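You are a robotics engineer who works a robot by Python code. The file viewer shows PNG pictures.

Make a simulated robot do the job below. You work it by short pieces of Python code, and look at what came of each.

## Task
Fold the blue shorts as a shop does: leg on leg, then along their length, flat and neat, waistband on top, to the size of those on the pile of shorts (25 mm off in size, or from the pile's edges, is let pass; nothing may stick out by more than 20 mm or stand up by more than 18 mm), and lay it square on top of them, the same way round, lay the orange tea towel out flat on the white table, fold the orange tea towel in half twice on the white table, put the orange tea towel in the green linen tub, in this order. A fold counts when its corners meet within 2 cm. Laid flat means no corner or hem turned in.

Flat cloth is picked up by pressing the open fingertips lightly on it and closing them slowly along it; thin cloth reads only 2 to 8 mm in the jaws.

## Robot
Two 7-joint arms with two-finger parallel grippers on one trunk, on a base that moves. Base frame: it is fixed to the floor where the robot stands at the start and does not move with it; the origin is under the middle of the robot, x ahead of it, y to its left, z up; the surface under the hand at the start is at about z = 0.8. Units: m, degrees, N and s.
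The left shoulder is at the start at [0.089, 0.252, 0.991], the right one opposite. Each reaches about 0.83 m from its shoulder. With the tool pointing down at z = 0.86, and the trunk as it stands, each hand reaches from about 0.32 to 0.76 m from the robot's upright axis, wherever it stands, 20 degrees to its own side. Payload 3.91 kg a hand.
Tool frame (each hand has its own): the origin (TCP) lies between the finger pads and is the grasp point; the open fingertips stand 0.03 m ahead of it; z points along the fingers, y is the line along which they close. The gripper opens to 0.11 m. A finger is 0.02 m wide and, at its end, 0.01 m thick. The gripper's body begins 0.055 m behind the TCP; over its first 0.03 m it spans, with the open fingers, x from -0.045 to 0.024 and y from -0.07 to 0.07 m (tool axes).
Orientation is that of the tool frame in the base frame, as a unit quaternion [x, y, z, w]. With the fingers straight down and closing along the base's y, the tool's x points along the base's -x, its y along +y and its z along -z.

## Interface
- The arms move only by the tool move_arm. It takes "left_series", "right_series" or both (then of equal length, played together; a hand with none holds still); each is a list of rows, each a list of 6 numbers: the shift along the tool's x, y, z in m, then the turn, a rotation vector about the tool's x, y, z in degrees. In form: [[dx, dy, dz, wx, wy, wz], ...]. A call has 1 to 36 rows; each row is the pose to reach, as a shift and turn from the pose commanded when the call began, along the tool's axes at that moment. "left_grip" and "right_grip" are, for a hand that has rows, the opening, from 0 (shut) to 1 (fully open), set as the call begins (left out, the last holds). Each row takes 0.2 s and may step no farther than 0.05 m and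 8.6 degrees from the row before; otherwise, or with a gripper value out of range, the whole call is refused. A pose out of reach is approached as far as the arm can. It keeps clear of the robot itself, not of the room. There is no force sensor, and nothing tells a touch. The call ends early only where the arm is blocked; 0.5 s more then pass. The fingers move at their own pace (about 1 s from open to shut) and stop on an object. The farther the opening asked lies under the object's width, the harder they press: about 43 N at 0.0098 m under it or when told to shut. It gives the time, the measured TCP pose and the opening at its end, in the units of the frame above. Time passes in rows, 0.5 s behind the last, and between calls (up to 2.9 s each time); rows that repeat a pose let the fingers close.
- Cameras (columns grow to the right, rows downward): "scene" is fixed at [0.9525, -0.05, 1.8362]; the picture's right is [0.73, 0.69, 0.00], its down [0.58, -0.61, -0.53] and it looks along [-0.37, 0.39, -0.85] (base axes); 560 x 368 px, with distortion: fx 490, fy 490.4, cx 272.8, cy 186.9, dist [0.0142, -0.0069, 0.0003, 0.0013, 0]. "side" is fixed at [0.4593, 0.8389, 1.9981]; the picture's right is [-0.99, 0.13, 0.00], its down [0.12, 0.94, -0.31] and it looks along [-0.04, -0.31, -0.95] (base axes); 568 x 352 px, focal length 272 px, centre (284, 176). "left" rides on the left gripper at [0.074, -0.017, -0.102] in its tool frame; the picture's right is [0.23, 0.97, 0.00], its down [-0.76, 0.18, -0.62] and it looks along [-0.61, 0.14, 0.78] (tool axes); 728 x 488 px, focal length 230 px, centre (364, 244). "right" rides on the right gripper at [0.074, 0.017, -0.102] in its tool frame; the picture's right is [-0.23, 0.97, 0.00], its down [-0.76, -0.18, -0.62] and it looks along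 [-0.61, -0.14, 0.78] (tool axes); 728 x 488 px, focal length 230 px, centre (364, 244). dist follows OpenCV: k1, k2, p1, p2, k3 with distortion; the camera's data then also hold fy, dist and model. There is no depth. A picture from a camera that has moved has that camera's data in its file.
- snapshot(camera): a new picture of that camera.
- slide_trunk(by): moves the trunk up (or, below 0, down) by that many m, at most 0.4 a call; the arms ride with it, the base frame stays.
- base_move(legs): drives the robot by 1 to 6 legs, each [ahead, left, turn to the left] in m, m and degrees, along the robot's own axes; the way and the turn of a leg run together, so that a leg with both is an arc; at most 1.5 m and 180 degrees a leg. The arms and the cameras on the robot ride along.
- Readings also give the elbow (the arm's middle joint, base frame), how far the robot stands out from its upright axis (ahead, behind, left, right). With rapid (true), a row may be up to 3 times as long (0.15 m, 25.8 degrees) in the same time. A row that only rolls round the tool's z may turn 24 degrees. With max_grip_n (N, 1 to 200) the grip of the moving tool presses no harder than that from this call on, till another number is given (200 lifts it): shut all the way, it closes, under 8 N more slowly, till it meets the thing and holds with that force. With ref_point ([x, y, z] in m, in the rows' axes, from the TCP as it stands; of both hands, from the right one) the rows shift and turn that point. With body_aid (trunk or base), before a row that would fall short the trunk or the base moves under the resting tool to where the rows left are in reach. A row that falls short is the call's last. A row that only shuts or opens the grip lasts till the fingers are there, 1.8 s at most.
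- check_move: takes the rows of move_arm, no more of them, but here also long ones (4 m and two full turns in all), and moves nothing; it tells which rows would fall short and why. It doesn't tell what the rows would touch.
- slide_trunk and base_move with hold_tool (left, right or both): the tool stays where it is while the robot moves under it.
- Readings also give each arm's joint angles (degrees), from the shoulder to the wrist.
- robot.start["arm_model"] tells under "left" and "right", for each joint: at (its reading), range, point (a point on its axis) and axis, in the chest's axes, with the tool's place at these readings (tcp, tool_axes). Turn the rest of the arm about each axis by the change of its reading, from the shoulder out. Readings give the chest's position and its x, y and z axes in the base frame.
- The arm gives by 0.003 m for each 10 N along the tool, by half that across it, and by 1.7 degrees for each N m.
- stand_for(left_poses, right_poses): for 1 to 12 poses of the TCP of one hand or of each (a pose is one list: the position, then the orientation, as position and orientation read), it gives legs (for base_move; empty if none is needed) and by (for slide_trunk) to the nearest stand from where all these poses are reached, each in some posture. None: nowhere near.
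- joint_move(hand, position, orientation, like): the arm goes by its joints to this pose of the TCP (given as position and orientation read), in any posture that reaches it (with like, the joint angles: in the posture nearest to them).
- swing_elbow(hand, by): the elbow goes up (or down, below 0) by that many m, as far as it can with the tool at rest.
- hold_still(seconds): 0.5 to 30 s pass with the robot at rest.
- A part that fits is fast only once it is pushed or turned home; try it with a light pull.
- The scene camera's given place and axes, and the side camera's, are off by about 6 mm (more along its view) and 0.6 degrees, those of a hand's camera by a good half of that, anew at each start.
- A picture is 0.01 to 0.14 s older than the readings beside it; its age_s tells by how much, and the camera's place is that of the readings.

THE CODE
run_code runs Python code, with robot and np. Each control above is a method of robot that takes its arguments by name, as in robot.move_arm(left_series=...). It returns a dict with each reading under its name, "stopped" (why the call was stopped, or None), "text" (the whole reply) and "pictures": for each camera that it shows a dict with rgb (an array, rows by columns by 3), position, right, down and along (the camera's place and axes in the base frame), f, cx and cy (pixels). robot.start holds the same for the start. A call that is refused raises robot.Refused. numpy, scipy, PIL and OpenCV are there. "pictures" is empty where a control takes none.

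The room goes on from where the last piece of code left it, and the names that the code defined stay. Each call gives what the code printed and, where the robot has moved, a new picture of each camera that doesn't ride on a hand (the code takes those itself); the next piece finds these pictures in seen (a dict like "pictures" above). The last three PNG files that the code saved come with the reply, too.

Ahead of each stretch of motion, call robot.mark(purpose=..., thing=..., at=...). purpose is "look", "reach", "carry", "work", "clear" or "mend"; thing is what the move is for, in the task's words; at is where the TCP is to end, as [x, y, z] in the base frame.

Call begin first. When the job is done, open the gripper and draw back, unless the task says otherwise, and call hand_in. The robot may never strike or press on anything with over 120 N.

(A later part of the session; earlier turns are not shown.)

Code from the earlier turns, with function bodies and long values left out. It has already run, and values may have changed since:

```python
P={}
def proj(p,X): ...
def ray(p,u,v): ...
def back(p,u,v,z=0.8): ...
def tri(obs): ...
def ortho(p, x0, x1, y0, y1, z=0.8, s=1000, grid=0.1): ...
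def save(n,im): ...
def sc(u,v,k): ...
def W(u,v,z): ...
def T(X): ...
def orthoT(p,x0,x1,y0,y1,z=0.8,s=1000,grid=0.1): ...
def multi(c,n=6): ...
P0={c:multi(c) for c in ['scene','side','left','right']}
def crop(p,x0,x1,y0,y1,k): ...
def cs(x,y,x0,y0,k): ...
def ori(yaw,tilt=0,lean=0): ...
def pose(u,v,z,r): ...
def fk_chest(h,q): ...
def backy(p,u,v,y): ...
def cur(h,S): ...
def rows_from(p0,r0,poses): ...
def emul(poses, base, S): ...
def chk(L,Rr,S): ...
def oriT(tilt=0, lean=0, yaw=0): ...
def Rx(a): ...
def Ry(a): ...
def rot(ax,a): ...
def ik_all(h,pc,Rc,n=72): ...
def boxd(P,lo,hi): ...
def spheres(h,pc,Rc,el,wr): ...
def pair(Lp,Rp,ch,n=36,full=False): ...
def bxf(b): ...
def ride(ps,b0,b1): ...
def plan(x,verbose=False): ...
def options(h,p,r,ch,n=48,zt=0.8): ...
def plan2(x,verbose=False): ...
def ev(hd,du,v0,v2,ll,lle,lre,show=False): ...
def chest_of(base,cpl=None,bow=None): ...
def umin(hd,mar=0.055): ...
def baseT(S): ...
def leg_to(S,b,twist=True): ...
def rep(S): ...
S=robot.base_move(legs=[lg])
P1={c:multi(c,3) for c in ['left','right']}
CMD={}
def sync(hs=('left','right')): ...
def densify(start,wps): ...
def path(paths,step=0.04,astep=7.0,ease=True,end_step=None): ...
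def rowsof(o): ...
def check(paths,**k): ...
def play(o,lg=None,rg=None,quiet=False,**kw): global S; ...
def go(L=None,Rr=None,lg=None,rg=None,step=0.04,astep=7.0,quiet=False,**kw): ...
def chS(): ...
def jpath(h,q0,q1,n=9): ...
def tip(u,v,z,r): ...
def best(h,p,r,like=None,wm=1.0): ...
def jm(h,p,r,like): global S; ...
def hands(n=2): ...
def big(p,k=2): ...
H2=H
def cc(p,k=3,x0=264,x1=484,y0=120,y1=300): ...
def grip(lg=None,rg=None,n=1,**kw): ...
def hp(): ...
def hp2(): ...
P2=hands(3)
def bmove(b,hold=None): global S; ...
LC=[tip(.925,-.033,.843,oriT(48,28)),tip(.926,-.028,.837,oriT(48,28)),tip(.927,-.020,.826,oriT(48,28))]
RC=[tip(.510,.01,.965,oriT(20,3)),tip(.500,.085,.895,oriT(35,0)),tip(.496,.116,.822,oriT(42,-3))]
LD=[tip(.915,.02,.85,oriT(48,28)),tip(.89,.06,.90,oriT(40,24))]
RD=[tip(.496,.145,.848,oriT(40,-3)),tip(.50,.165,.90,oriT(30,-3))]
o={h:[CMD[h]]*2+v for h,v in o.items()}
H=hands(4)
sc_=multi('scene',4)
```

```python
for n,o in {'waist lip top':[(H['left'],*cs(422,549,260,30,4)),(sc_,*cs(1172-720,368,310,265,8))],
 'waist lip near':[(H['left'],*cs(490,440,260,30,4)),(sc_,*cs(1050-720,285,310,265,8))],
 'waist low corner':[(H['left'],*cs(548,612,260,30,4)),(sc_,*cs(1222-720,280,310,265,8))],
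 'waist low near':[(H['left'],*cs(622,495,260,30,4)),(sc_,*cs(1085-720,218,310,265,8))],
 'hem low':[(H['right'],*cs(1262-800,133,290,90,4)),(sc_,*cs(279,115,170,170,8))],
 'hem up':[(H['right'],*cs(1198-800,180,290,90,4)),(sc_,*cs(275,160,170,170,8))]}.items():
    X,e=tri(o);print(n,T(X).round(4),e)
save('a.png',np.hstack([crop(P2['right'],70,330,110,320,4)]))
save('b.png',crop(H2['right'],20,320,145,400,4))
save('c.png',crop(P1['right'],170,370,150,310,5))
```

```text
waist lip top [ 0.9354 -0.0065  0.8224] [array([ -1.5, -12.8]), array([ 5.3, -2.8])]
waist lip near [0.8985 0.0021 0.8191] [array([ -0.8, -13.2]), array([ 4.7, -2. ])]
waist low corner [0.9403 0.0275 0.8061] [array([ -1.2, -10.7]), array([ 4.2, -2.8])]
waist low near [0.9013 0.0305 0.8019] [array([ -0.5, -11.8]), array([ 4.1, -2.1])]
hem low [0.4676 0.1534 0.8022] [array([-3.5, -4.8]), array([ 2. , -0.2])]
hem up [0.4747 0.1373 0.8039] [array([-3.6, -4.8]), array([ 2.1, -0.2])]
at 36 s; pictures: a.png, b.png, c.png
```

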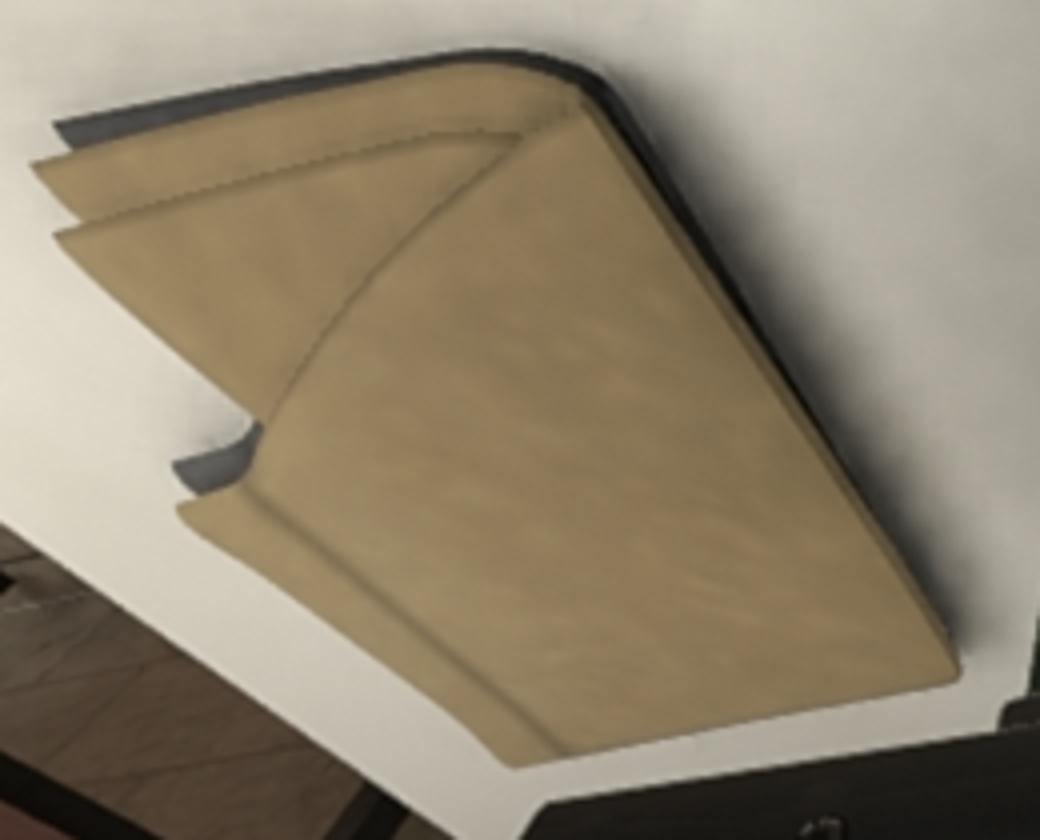

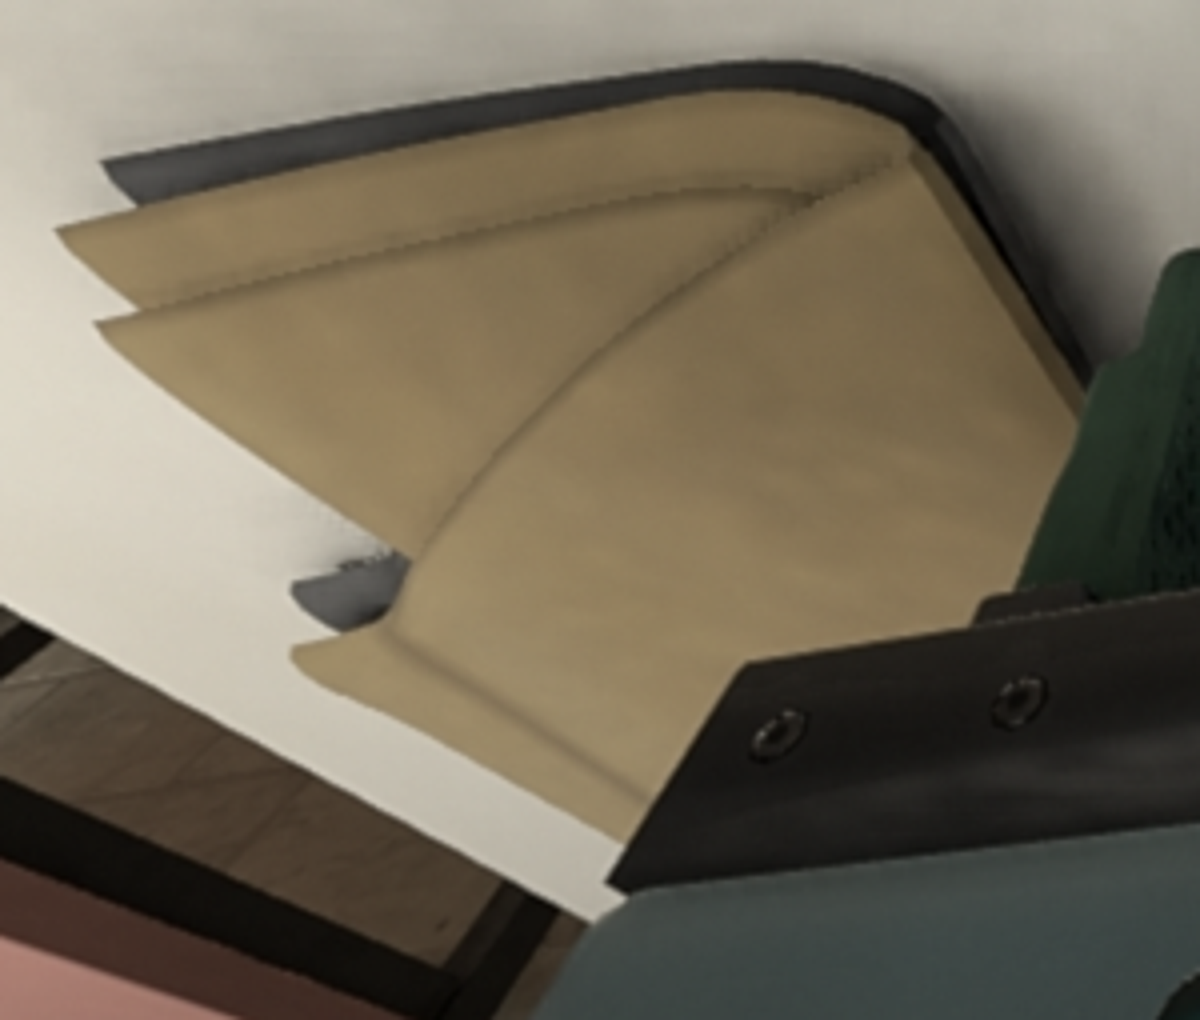

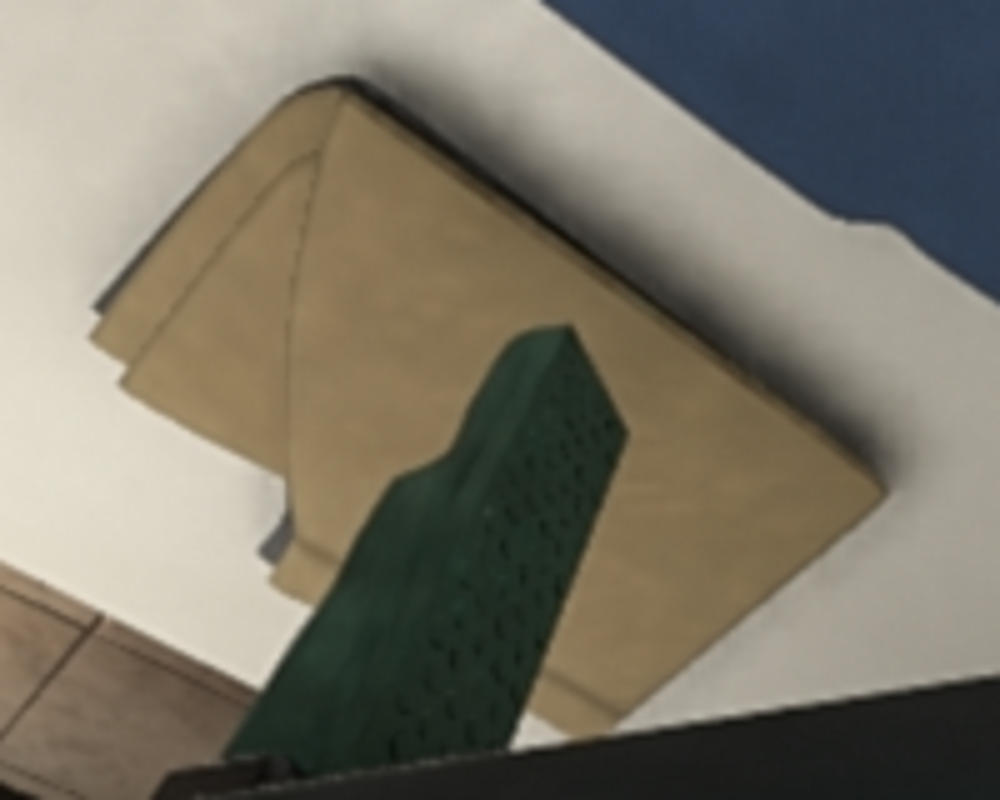

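```python
A=lambda x,y:(P2['right'],*cs(x,y,70,110,4));B=lambda x,y:(H2['right'],*cs(x,y,20,145,4));C=lambda x,y:(P1['right'],*cs(x,y,170,150,5))
for n,o in {'grey hem':[A(52,123),B(101,161),C(94,307)],'hem low':[A(30,164),B(55,230),C(89,338)],'hem up':[A(53,236),B(93,323),C(118,384)],
 'waist out':[A(176,508),B(291,653),C(269,581)],'waist str':[A(512,770),C(590,748),(P['side'],*cs(68,206,150,10,9))],'crease str':[A(960,678),C(888,492),(P['side'],*cs(262,503,150,10,9))],'crease out':[A(581,103),B(908,152),C(344,95)]}.items():
    X,e=tri(o);print(n,T(X).round(4),e)
save('a.png',np.hstack([orthoT(P2['right'],0.4,0.82,-0.85,-0.48,z=.826,s=2000,grid=.02),orthoT(P1['right'],0.4,0.82,-0.85,-0.48,z=.826,s=2000,grid=.02)]))
```

```text
grey hem [ 0.441  -0.7201  0.7984] [array([1.1, 0.3]), array([ 0.4, -0.1]), array([-0.6,  0.1])]
hem low [ 0.4486 -0.7199  0.815 ] [array([0.9, 0.4]), array([ 0.3, -0.3]), array([-0.5,  0.1])]
hem up [ 0.4677 -0.7319  0.818 ] [array([ 0.7, -0.2]), array([0.4, 0.2]), array([-0.4,  0.2])]
waist out [ 0.5694 -0.7954  0.8204] [array([0.6, 0.1]), array([ 0.1, -0.2]), array([-0.3,  0.1])]
waist str [ 0.7567 -0.7871  0.8226] [array([0.1, 0.3]), array([-0.6,  0.3]), array([0.1, 0.4])]
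crease str [ 0.7369 -0.5221  0.8283] [array([ 0.8, -0.1]), array([-0.6, -0.1]), array([-0.2, -0.1])]
crease out [ 0.4716 -0.5377  0.8205] [array([0.6, 0.4]), array([ 0.4, -0.8]), array([-0.4,  0.3])]
at 36 s; pictures: a.png
```

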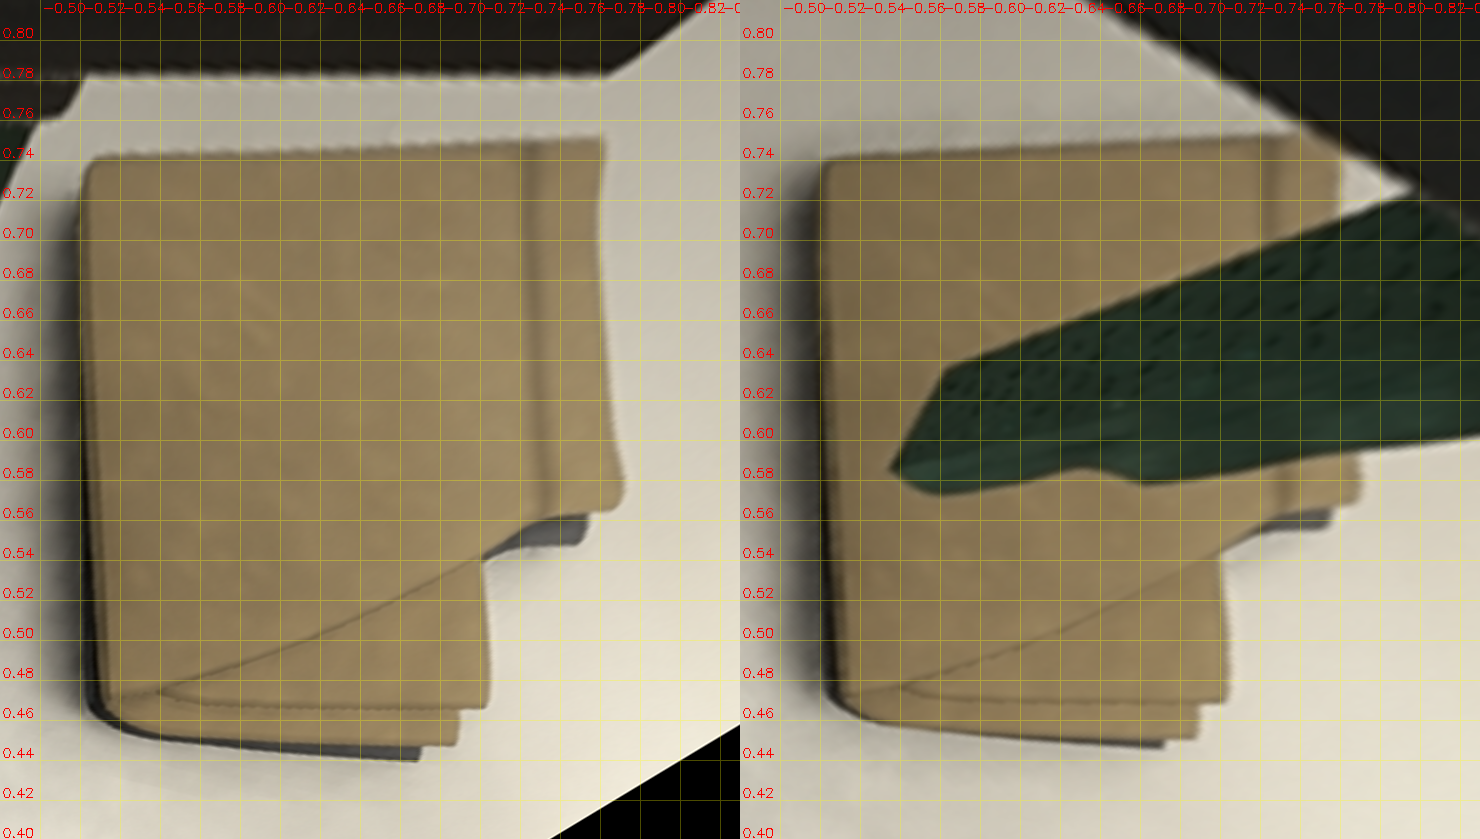

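```python
for n,uv,zs in [('lip top',(422,549),(.82,.825,.83)),('lip near',(490,440),(.815,.82)),('lip base far',(432,505),(.81,.815)),('low corner',(548,612),(.805,.81)),('low near',(622,495),(.805,))]:
    print(n,[T(back(H['left'],*cs(*uv,260,30,4),z)).round(4) for z in zs])
for n,uv,zs in [('hem low',(1262,133),(.804,)),('hem up',(1198,180),(.807,.812)),('crest',(1105,187),(.812,.817)),('crest2',(1085,310),(.812,.817)),('valley',(1122,235),(.807,))]:
    print(n,[T(back(H['right'],*cs(uv[0]-800,uv[1],290,90,4),z)).round(4) for z in zs])
```

```text
lip top [array([ 0.9507, -0.0019,  0.82  ]), array([0.9451, 0.0014, 0.825 ]), array([0.9395, 0.0047, 0.83  ])]
lip near [array([0.9125, 0.0048, 0.815 ]), array([0.9082, 0.0078, 0.82  ])]
lip base far [array([ 0.9462, -0.0093,  0.81  ]), array([ 0.9411, -0.006 ,  0.815 ])]
low corner [array([0.9519, 0.0336, 0.805 ]), array([0.9467, 0.0357, 0.81  ])]
low near [array([0.9082, 0.0374, 0.805 ])]
hem low [array([0.4714, 0.1569, 0.804 ])]
hem up [array([0.4784, 0.1417, 0.807 ]), array([0.4773, 0.1443, 0.812 ])]
crest [array([0.4763, 0.1204, 0.812 ]), array([0.4752, 0.1235, 0.817 ])]
crest2 [array([0.5049, 0.1068, 0.812 ]), array([0.5031, 0.1103, 0.817 ])]
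valley [array([0.4887, 0.1192, 0.807 ])]
at 36 s; pictures: none, as the robot has not moved
```

```python
rl=oriT(45,27); rr=oriT(28,-2)
Ls=[tip(.926,-.018,.858,rl),tip(.932,-.028,.8235,rl),tip(.932,-.004,.8215,rl),tip(.932,.008,.8105,rl)]
Rs=[tip(.492,.115,.85,rr),tip(.487,.102,.826,rr),tip(.487,.116,.8125,rr),tip(.487,.125,.806,rr)]
check({'left':Ls,'right':Rs})
robot.mark(purpose='mend',thing='blue shorts: smooth the pinched corners',at=list(Ls[-1][0]))
go(Ls,Rs,lg=0,rg=0,step=.02)
H=hands(1)
go([tip(.93,.018,.83,rl),tip(.88,.05,.90,oriT(30,20))],[tip(.488,.132,.825,rr),tip(.50,.12,.91,oriT(15,0))],step=.03)
H4=hands(2)
save('a.png',np.vstack([np.hstack([cc(H['left']),cc(H['right'],x0=244,x1=464)]),np.hstack([crop(H4['left'],264,484,40,220,3),crop(H4['right'],284,504,60,240,3)])]))
save('b.png',np.hstack([orthoT(multi(c,2),0.4,1.0,-0.3,0.25,z=.805,s=1400,grid=.05) for c in ['scene','side']]))
```

```text
6 every row is in reach
t 38.5 stopped None base [  0.178   0.353 -30.4  ]
left [0.9173 0.0266 0.8322] z-ax [ 0.46 -0.63 -0.62] y-ax [ 0.    0.7  -0.71] w 0.0000 q [111.8, 14.0, -88.4, 49.0, 66.5, -32.7, 86.4] el [0.68 0.41 0.99]
right [0.4886 0.1388 0.8354] z-ax [-0.04 -0.47 -0.88] y-ax [ 0.    0.88 -0.47] w 0.0000 q [138.1, -1.0, -111.9, 113.1, -86.4, 92.2, -99.4] el [ 0.41 -0.04  1.13]
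left joints allow a turn about the tool's z of: [260.0, -130.0] | right joints allow a turn about the tool's z of: [270.0, -70.0] chest 1.0668
err mm {'left': array([-1.1, -0.3,  2.8]), 'right': array([ 0.5, -0.3,  2.9])} 10 rows
t 40.1 stopped None base [  0.178   0.353 -30.4  ]
left [0.8694 0.0651 0.9253] z-ax [ 0.35 -0.47 -0.81] y-ax [ 0.    0.86 -0.5 ] w 0.0000 q [124.1, 20.1, -88.5, 64.8, 76.2, -59.3, 83.9] el [0.69 0.44 1.07]
right [0.4996 0.1281 0.9399] z-ax [ 0.   -0.26 -0.97] y-ax [ 0.    0.97 -0.26] w 0.0000 q [144.0, 12.2, -97.6, 115.0, -77.3, 92.9, -109.9] el [ 0.37 -0.1   1.17]
left joints allow a turn about the tool's z of: [250.0, -90.0] | right joints allow a turn about the tool's z of: [290.0, -60.0] chest 1.0671
err mm {'left': array([-0.4,  1. ,  0.9]), 'right': array([-0.4,  0.3,  0.9])} 5 rows
at 40 s; pictures: scene, side, a.png, b.png
```

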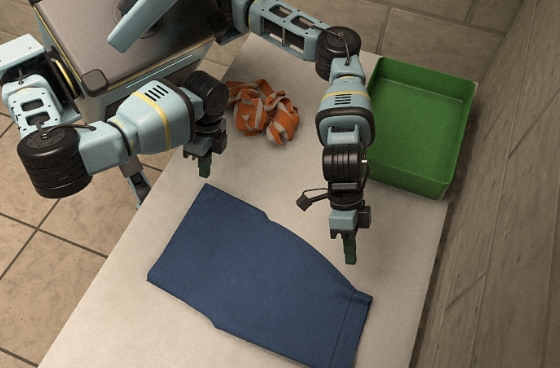

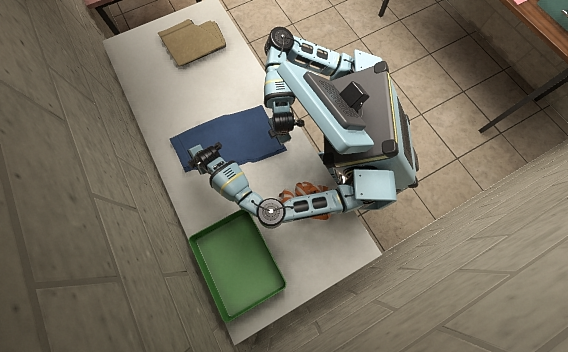

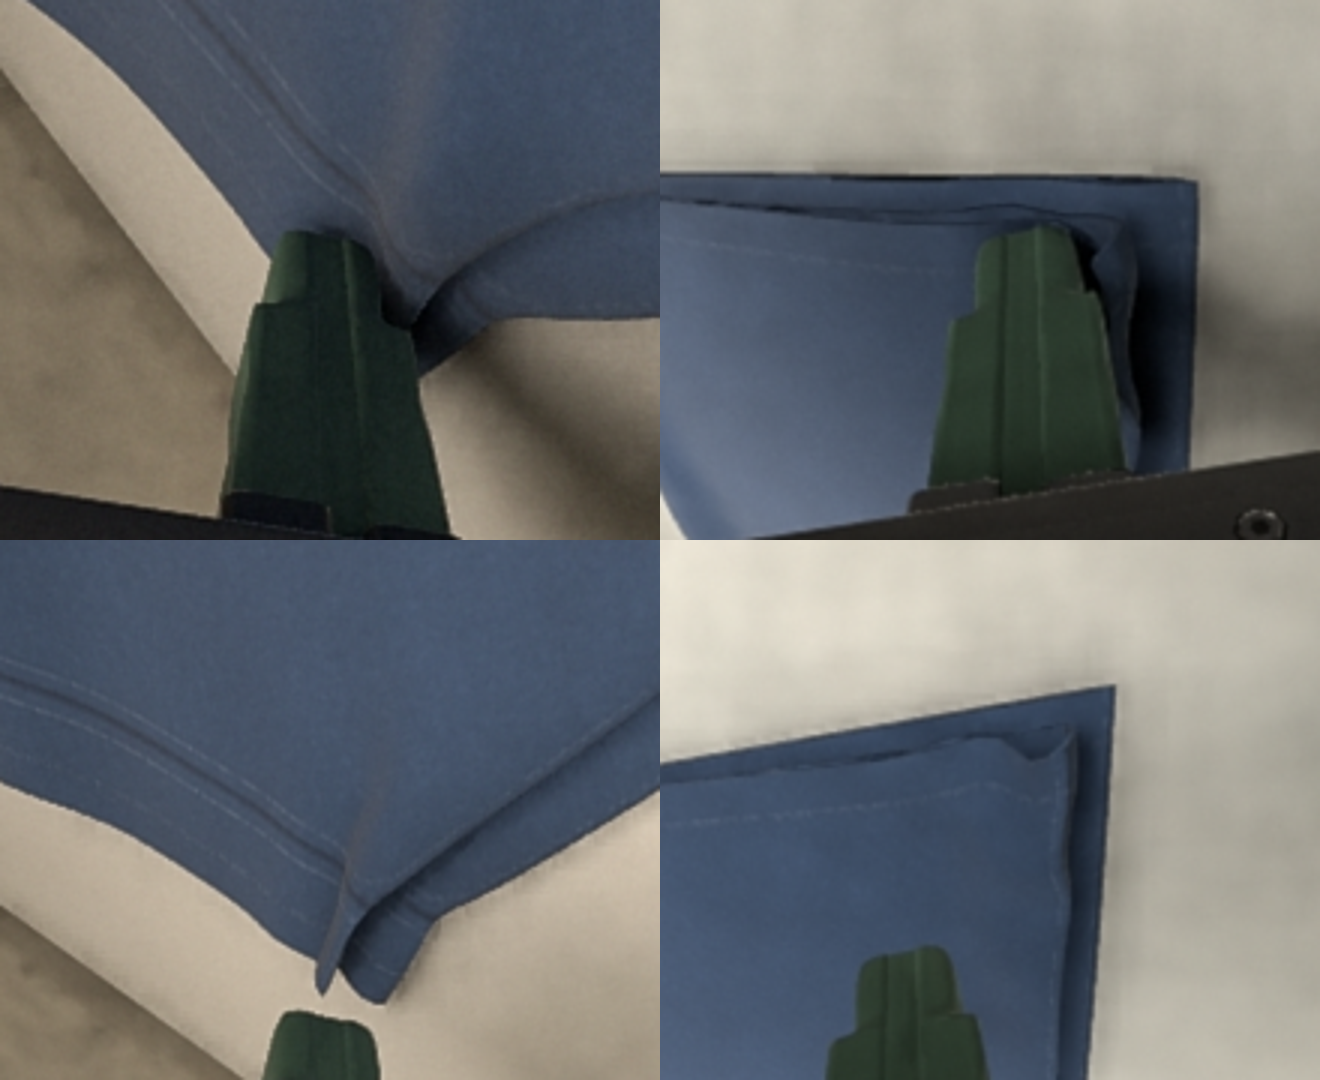

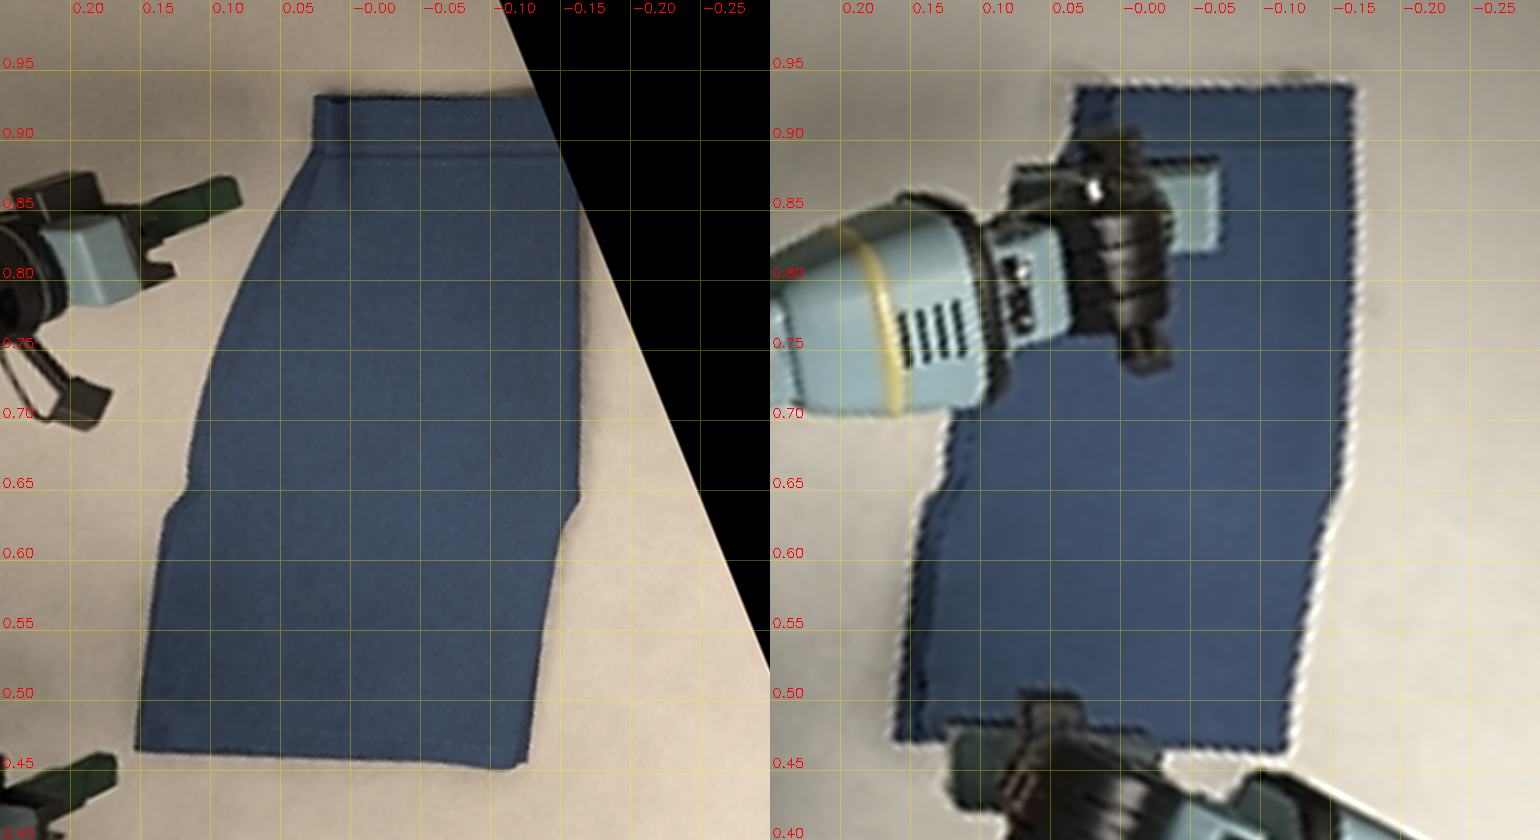

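```python
def sc1(h,ps,ch):
    a=options(h,*ps,ch,72); s=np.minimum(np.minimum(a['m']/300,a['clear']),(0.645-a['d'])*2); i=s.argmax(); return round(s[i],3),a['q'][i].round(),T(a['el'][i]).round(2)
for hd in [-30,-15]:
  for v0 in [-.35,-.25,-.15,-.05]:
    for yaw,sg in [(-90,-1),(90,1)]:
        u0=umin(hd); r=[]
        for b,ps in [((u0,v0,hd),tip(.925,-.06,.803,oriT(0,0,yaw))),((u0,v0,hd),tip(.85,-.06,.97,oriT(0,0,yaw))),((u0-.33,v0,hd),tip(.48,-.06,.93,oriT(sg*20,0,yaw))),((u0-.33,v0,hd),tip(.45,-.06,.825,oriT(sg*45,0,yaw))),((u0-.33,v0,hd),tip(.41,-.06,.87,oriT(sg*40,0,yaw)))]:
            r.append(sc1('left',ps,chest_of(b)))
        print(hd,v0,yaw,[float(x[0]) for x in r],r[0][1],r[3][1],r[3][2])
```

```text
-30 -0.35 -90 [0.119, 0.095, 0.087, 0.017, -0.008] [-26. 111.  36.  70. 109. -72. -67.] [159.  10. 128. 139. -37. -64. 127.] [ 0.32 -0.23  1.23]
-30 -0.35 90 [0.119, 0.095, 0.087, 0.017, -0.008] [-26. 111.  36.  70. 109. -72. 113.] [159.  10. 128. 139. -37. -64. -53.] [ 0.32 -0.23  1.23]
-30 -0.25 -90 [0.113, 0.094, 0.075, 0.002, -0.034] [ 129.   66. -106.   74.   96.  -81.  -53.] [164.  -0. 146. 143. -17. -54. 122.] [ 0.28 -0.19  1.26]
-30 -0.25 90 [0.113, 0.094, 0.075, 0.002, -0.034] [ 129.   66. -106.   74.   96.  -81.  127.] [164.  -0. 146. 143. -17. -54. -58.] [ 0.28 -0.19  1.26]
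-30 -0.15 -90 [0.116, 0.078, 0.083, 0.011, -0.017] [ 132.   53. -112.   71.  100.  -78.  -44.] [  47.  -19.   21.  141.  -25.  -98. -101.] [ 0.09 -0.11  0.76]
-30 -0.15 90 [0.116, 0.078, 0.083, 0.011, -0.017] [ 132.   53. -112.   71.  100.  -78.  136.] [ 47. -19.  21. 141. -25. -98.  79.] [ 0.09 -0.11  0.76]
-30 -0.05 -90 [0.12, 0.067, 0.087, 0.043, 0.023] [ 129.   39. -110.   62.  102.  -78.  -40.] [ 104.   54.  -85.  131.   32. -102.   12.] [0.35 0.24 0.99]
-30 -0.05 90 [0.12, 0.067, 0.087, 0.043, 0.023] [ 129.   39. -110.   62.  -78.   78.  -40.] [ 126.   52. -109.  131.   38.  -93. -156.] [0.37 0.23 1.06]
-15 -0.35 -90 [0.115, 0.079, 0.09, 0.016, -0.01] [ 128.   53. -107.   67.  -82.   80.  118.] [157. -12. 141. 139. -31. -61. 134.] [ 0.29 -0.25  1.23]
-15 -0.35 90 [0.115, 0.079, 0.09, 0.016, -0.01] [ 128.   53. -107.   67.   98.  -80.  118.] [157. -12. 141. 139. -31. -61. -46.] [ 0.29 -0.25  1.23]
-15 -0.25 -90 [0.119, 0.064, 0.087, 0.013, -0.017] [ 131.   42. -111.   68.  102.  -78.  -52.] [  45.  -17.   17.  140.  -15. -101. -106.] [ 0.1  -0.14  0.75]
-15 -0.25 90 [0.119, 0.064, 0.087, 0.013, -0.017] [ 131.   42. -111.   68.  102.  -78.  128.] [  45.  -17.   17.  140.  -15. -101.   74.] [ 0.1  -0.14  0.75]
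-15 -0.15 -90 [0.114, 0.07, 0.095, 0.032, 0.01] [ 126.   31. -104.   62.   98.  -81.  -45.] [  44.   -9.   -8.  134.  -23. -102.  -82.] [ 0.11 -0.01  0.74]
-15 -0.15 90 [0.114, 0.07, 0.095, 0.032, 0.01] [ 126.   31. -104.   62.   98.  -81.  135.] [  44.   -9.   -8.  134.  -23. -102.   98.] [ 0.11 -0.01  0.74]
-15 -0.05 -90 [0.07, 0.077, 0.094, 0.07, 0.051] [114.  15. -76.  47.  76. -93. -44.] [ 126.   30. -108.  123.   41.  -92.   24.] [0.36 0.23 1.06]
-15 -0.05 90 [0.07, 0.077, 0.094, 0.07, 0.051] [114.  15. -76.  47.  76. -93. 136.] [ 135.   26. -117.  123.   45.  -86. -149.] [0.36 0.21 1.11]
at 40 s; pictures: none, as the robot has not moved
```

```python
print('legs',T(back(P0['side'],480,131,0)).round(2),T(back(P0['side'],380,16,0)).round(2),'edge',[T(back(P0['side'],*uv,0.75)).round(2) for uv in [(500,0),(567,60)]],'wall',[T(back(P0['side'],*uv,0)).round(2) for uv in [(385,250),(567,140)]],'pink',[T(back(P0['side'],*uv,z)).round(2) for uv,z in [((116,33),0),((199,1),0),((88,8),.75)]])
save('a.png',orthoT(P0['side'],-1.6,1.2,-2.2,1.2,z=0,s=400,grid=.2))
for hd,u0,v0 in [(-30,.145,-.1),(-30,.155,-.05),(-25,.16,-.1),(-20,.18,-.12)]:
        r=[]
        for b,ps in [((u0,v0,hd),tip(.925,-.06,.803,oriT(0,0,-90))),((u0,v0,hd),tip(.86,-.06,.96,oriT(0,0,-90))),((u0-.35,v0,hd),tip(.48,-.06,.93,oriT(-20,0,-90))),((u0-.35,v0,hd),tip(.45,-.06,.825,oriT(-45,0,-90))),((u0-.35,v0,hd),tip(.41,-.06,.87,oriT(-40,0,-90)))]:
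            r.append(sc1('left',ps,chest_of(b)))
        print(hd,v0,[float(x[0]) for x in r],r[0][1],r[3][1],r[3][2])
```

```text
legs [-1.17  0.48  0.  ] [-1.17 -0.92  0.  ] edge [array([-1.17, -0.1 ,  0.75]), array([-1.19,  0.43,  0.75])] wall [array([0.06, 0.87, 0.  ]), array([-1.73,  0.88,  0.  ])] pink [array([ 1.11, -1.95,  0.  ]), array([ 0.27, -1.94,  0.  ]), array([ 1.06, -1.26,  0.75])]
-30 -0.1 [0.083, 0.068, 0.092, 0.06, 0.038] [115.  41. -81.  51.  83. -90. -50.] [ 79.  60. -54. 126.  26. -95.  -8.] [0.26 0.24 0.94]
-30 -0.05 [0.075, 0.075, 0.087, 0.07, 0.05] [114.  35. -76.  49.  78. -92. -47.] [108.  55. -88. 123.  34. -93.   8.] [0.31 0.25 1.01]
-25 -0.1 [0.072, 0.075, 0.091, 0.066, 0.044] [113.  33. -74.  48.  77. -93. -51.] [ 94.  55. -71. 124.  29. -94.  -3.] [0.27 0.25 0.96]
-20 -0.12 [0.079, 0.076, 0.096, 0.062, 0.041] [115.  29. -80.  50.  81. -91. -50.] [ 92.  51. -69. 125.  27. -95.  -5.] [0.27 0.25 0.95]
at 40 s; pictures: a.png
```

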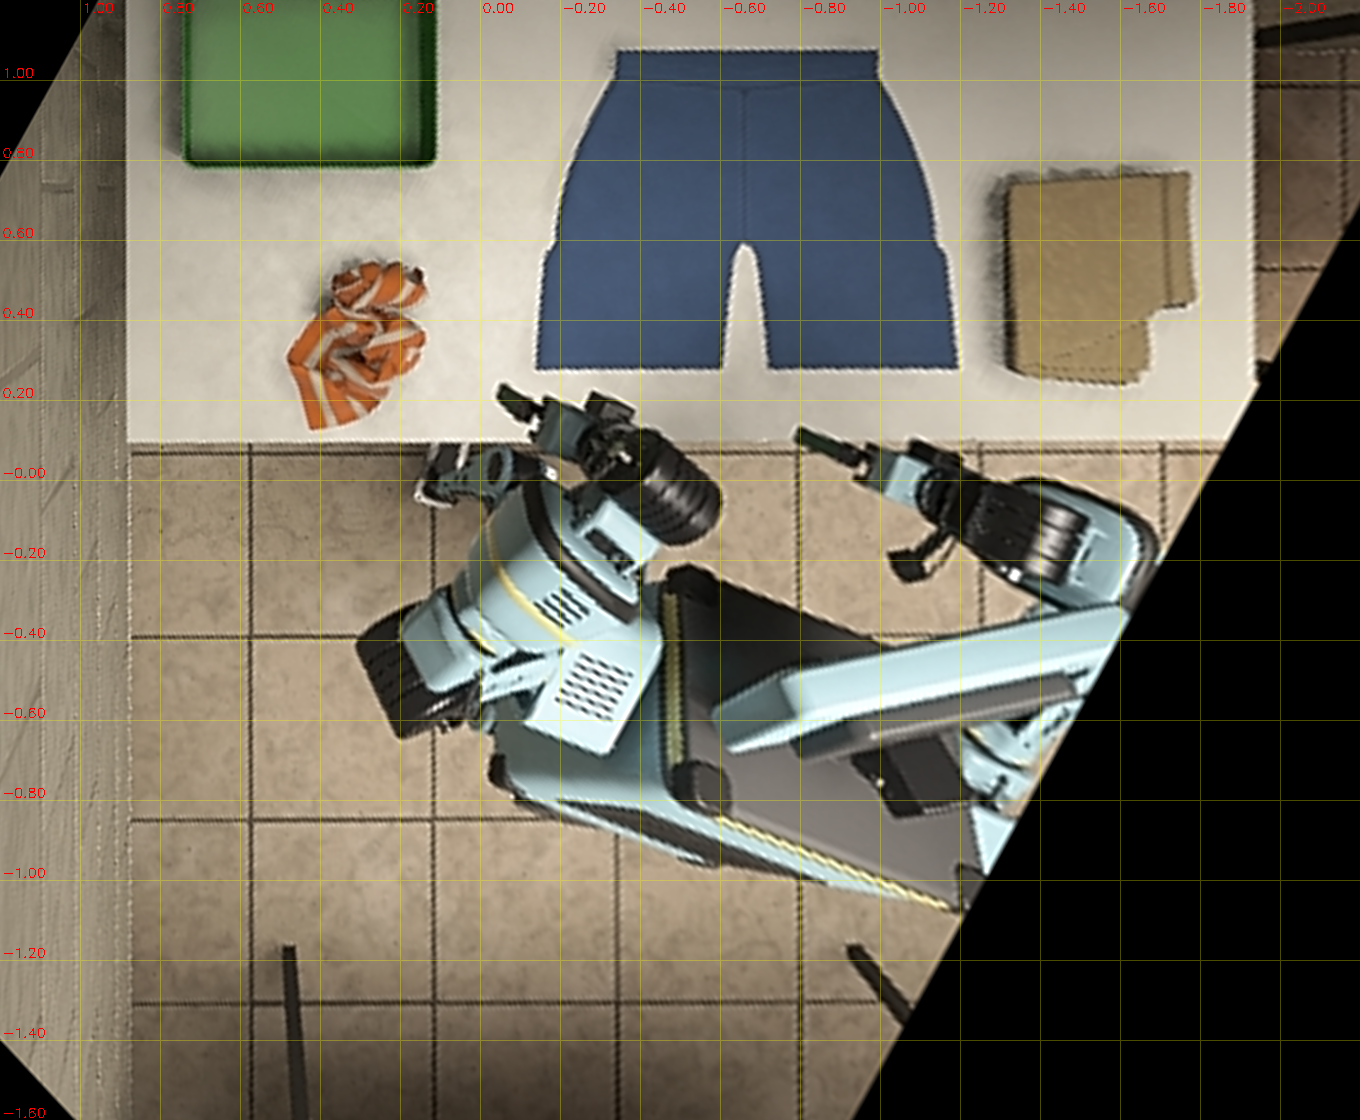

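```python
robot.mark(purpose='reach',thing='blue shorts: waistband',at=list(W(.925,-.06,.833)))
bmove((.16,-.08,-25),hold='left')
Lw=[tip(.905,-.02,.895,oriT(12,8,-48)),tip(.925,-.06,.858,oriT(0,0,-90))]
check({'left':Lw+[tip(.925,-.06,.803,oriT(0,0,-90))]})
go(Lw,lg=.42,astep=8)
H=hands(3)
save('a.png',np.hstack([H['left']['rgb'],H['right']['rgb']]))
save('b.png',orthoT(H['left'],0.8,1.0,-0.22,0.1,z=0.807,s=3000,grid=.02))
```

```text
t 49.2 stopped None base [  0.16   -0.086 -24.6  ]
left [0.8665 0.0654 0.9251] z-ax [ 0.35 -0.47 -0.81] y-ax [-0.    0.86 -0.5 ] w 0.0000 q [119.3, 75.8, -82.4, 97.4, 95.1, -59.1, 50.4] el [0.57 0.35 1.06]
right [ 0.5024 -0.2754  0.9396] z-ax [ 0.03 -0.26 -0.97] y-ax [-0.09  0.96 -0.26] w 0.0000 q [144.5, 12.0, -98.4, 115.0, -77.0, 92.2, -110.0] el [ 0.39 -0.51  1.18]
 chest 1.068
drift {'left': array([-3.3,  1.3,  0.7])}
17 every row is in reach
t 52.5 stopped None base [  0.161  -0.086 -24.6  ]
left [ 0.9249 -0.0599  0.8885] z-ax [-0.  0. -1.] y-ax [ 1. -0. -0.] w 0.0460 q [124.6, 29.3, -90.5, 44.2, 91.1, -91.8, -50.8] el [0.67 0.11 1.07]
right [ 0.5024 -0.275   0.9395] z-ax [ 0.03 -0.26 -0.97] y-ax [-0.09  0.96 -0.26] w 0.0000 q [144.4, 12.0, -98.4, 115.0, -77.1, 92.2, -110.0] el [ 0.39 -0.51  1.18]
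left joints allow a turn about the tool's z of: [120.0, -220.0] chest 1.0683
err mm {'left': array([-0.1,  0.1,  0.5])} 14 rows
at 52 s; pictures: scene, side, a.png, b.png
```

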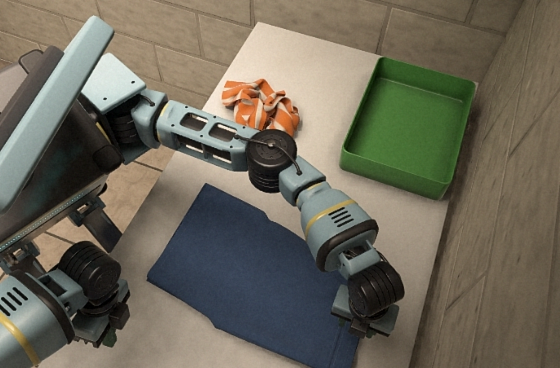

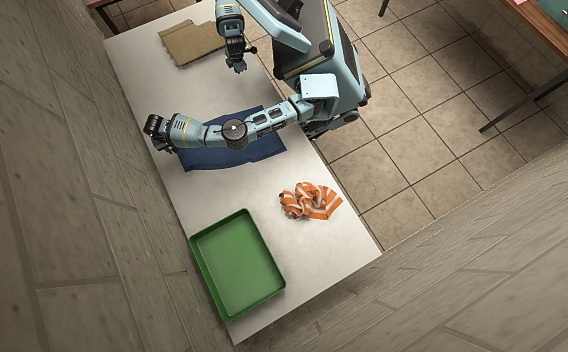

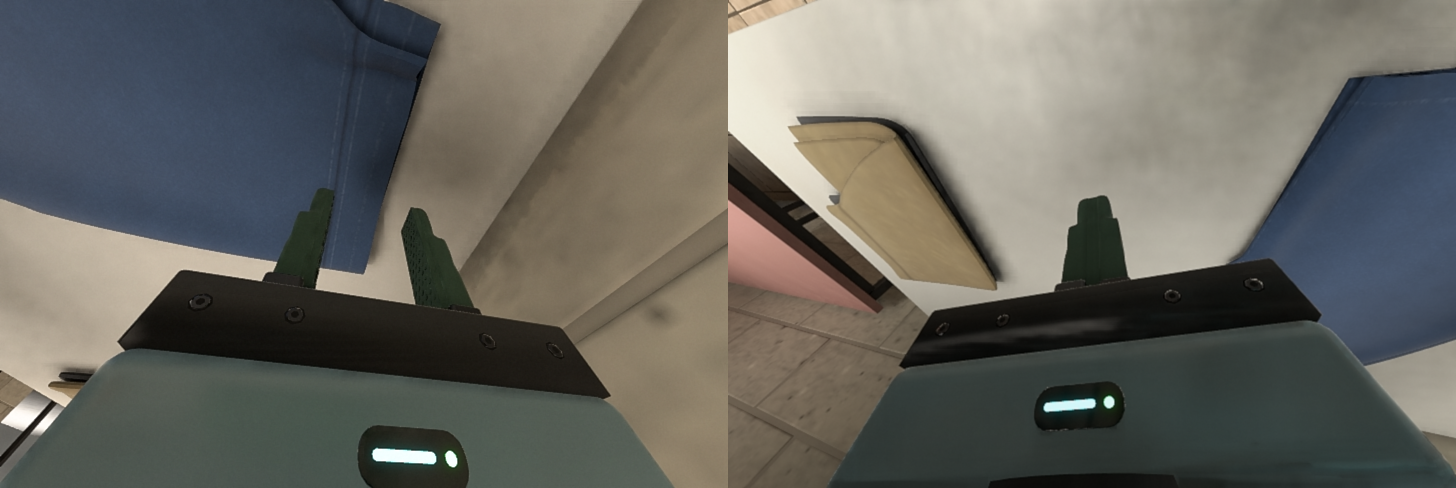

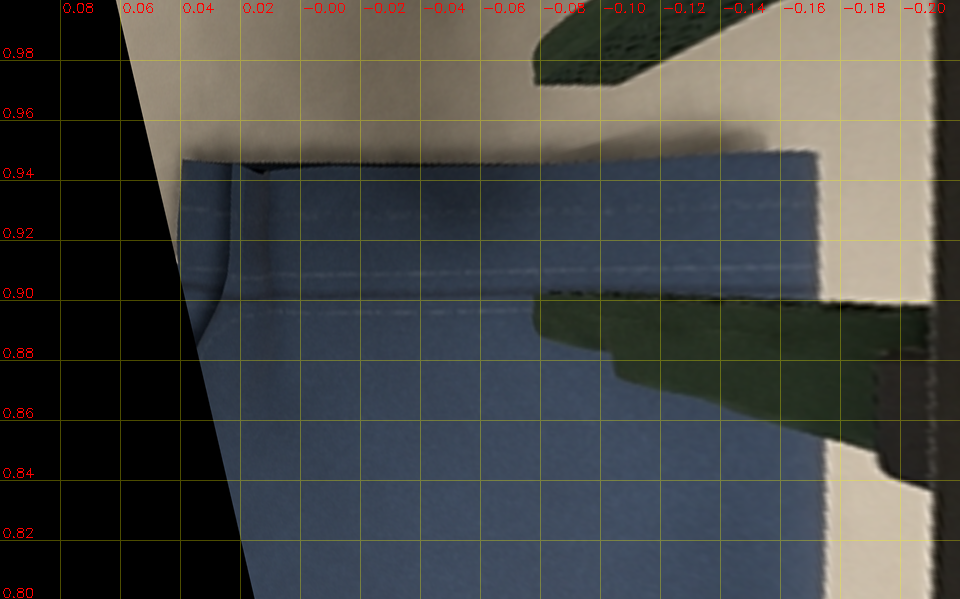

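```python
r5=oriT(5,0,-90)
go([tip(.9255,-.06,.82,r5),tip(.9255,-.06,.7995,r5)],step=.018)
ims=[cc(multi('left',1))]
grip(.2); ims.append(cc(multi('left',1)))
grip(0,max_grip_n=20); ims.append(cc(multi('left',1))); rep(S)
save('a.png',np.hstack(ims))
```

```text
t 53.9 stopped None base [  0.16   -0.086 -24.6  ]
left [ 0.9273 -0.0599  0.8339] z-ax [-0.08 -0.   -1.  ] y-ax [ 1.   -0.   -0.08] w 0.0460 q [119.0, 22.9, -89.0, 29.8, 91.4, -91.1, -58.8] el [0.67 0.07 1.04]
right [ 0.5018 -0.2746  0.9398] z-ax [ 0.03 -0.26 -0.97] y-ax [-0.09  0.96 -0.26] w 0.0000 q [144.5, 12.0, -98.4, 115.0, -77.1, 92.2, -110.0] el [ 0.39 -0.51  1.18]
left joints allow a turn about the tool's z of: [110.0, -230.0] chest 1.0688
err mm {'left': array([-0.9,  0.1,  4.5])} 5 rows
t 56.5 stopped None base [  0.16   -0.086 -24.6  ]
left [ 0.927  -0.0608  0.8378] z-ax [-0.08 -0.01 -1.  ] y-ax [ 1.   -0.01 -0.08] w 0.0048 q [119.3, 22.7, -88.7, 29.4, 91.3, -91.4, -59.2] el [0.67 0.07 1.04]
right [ 0.5009 -0.2747  0.9401] z-ax [ 0.03 -0.26 -0.97] y-ax [-0.09  0.96 -0.26] w 0.0000 q [144.4, 12.0, -98.4, 115.0, -77.1, 92.2, -110.0] el [ 0.39 -0.51  1.18]
left joints allow a turn about the tool's z of: [110.0, -230.0] chest 1.0686
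at 57 s; pictures: scene, side, a.png
```

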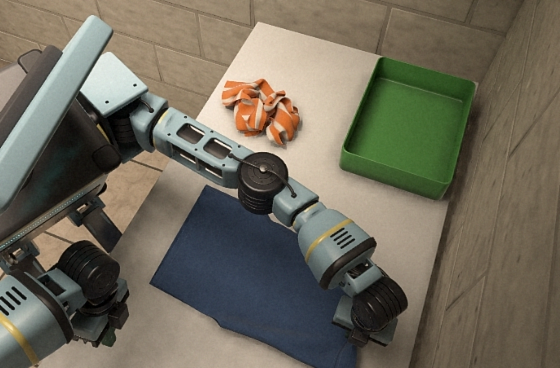

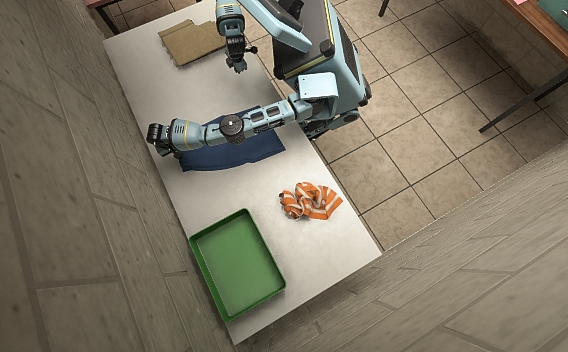

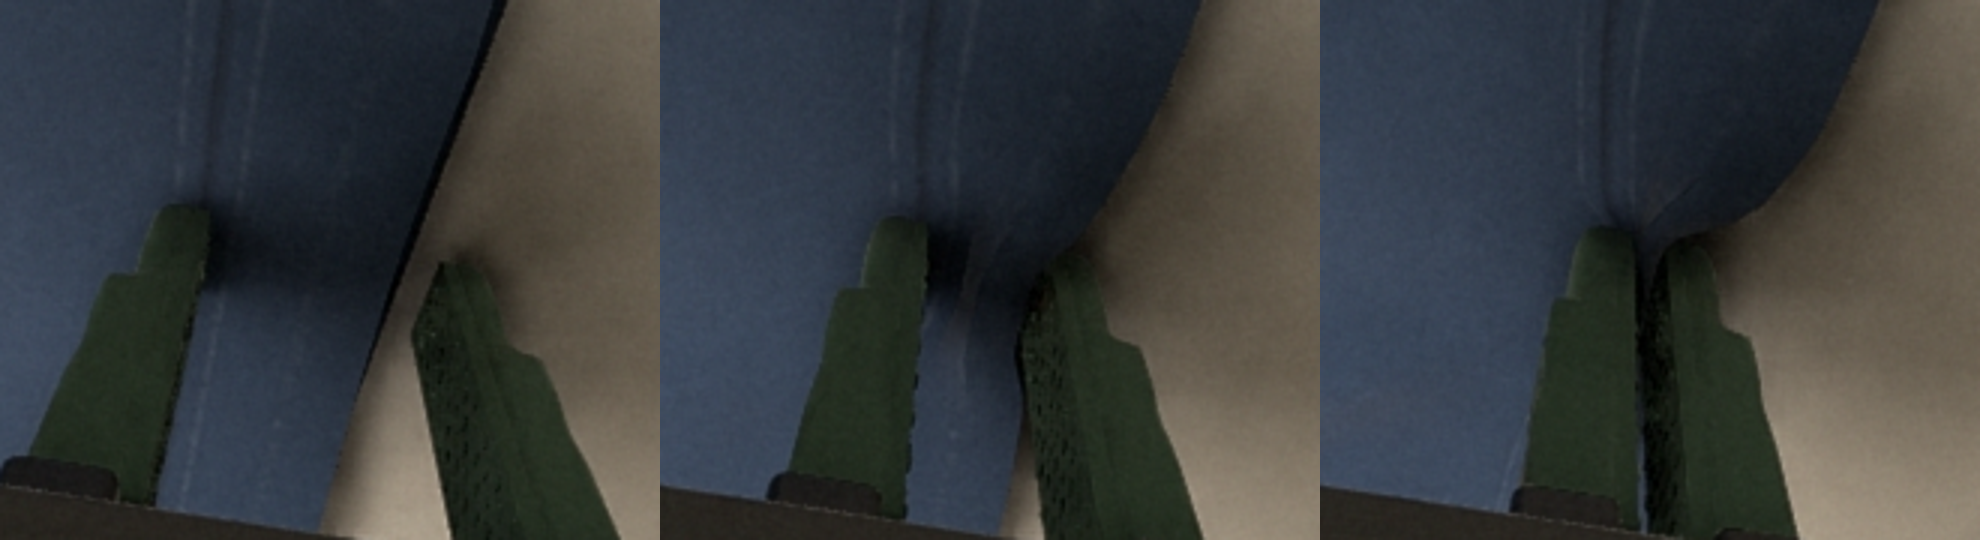

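```python
H=hands(4)
def bright(im,g=0.6): return (255*(im/255.)**g).astype(np.uint8)
save('a.png',bright(big(H['left'])))
save('b.png',np.hstack([orthoT(multi(c,3),0.4,1.0,-0.3,0.25,z=.805,s=1400,grid=.05) for c in ['scene','side']]))
save('c.png',bright(crop(H['right'],480,728,30,380,3)))
```

```text
at 57 s; pictures: a.png, b.png, c.png
```

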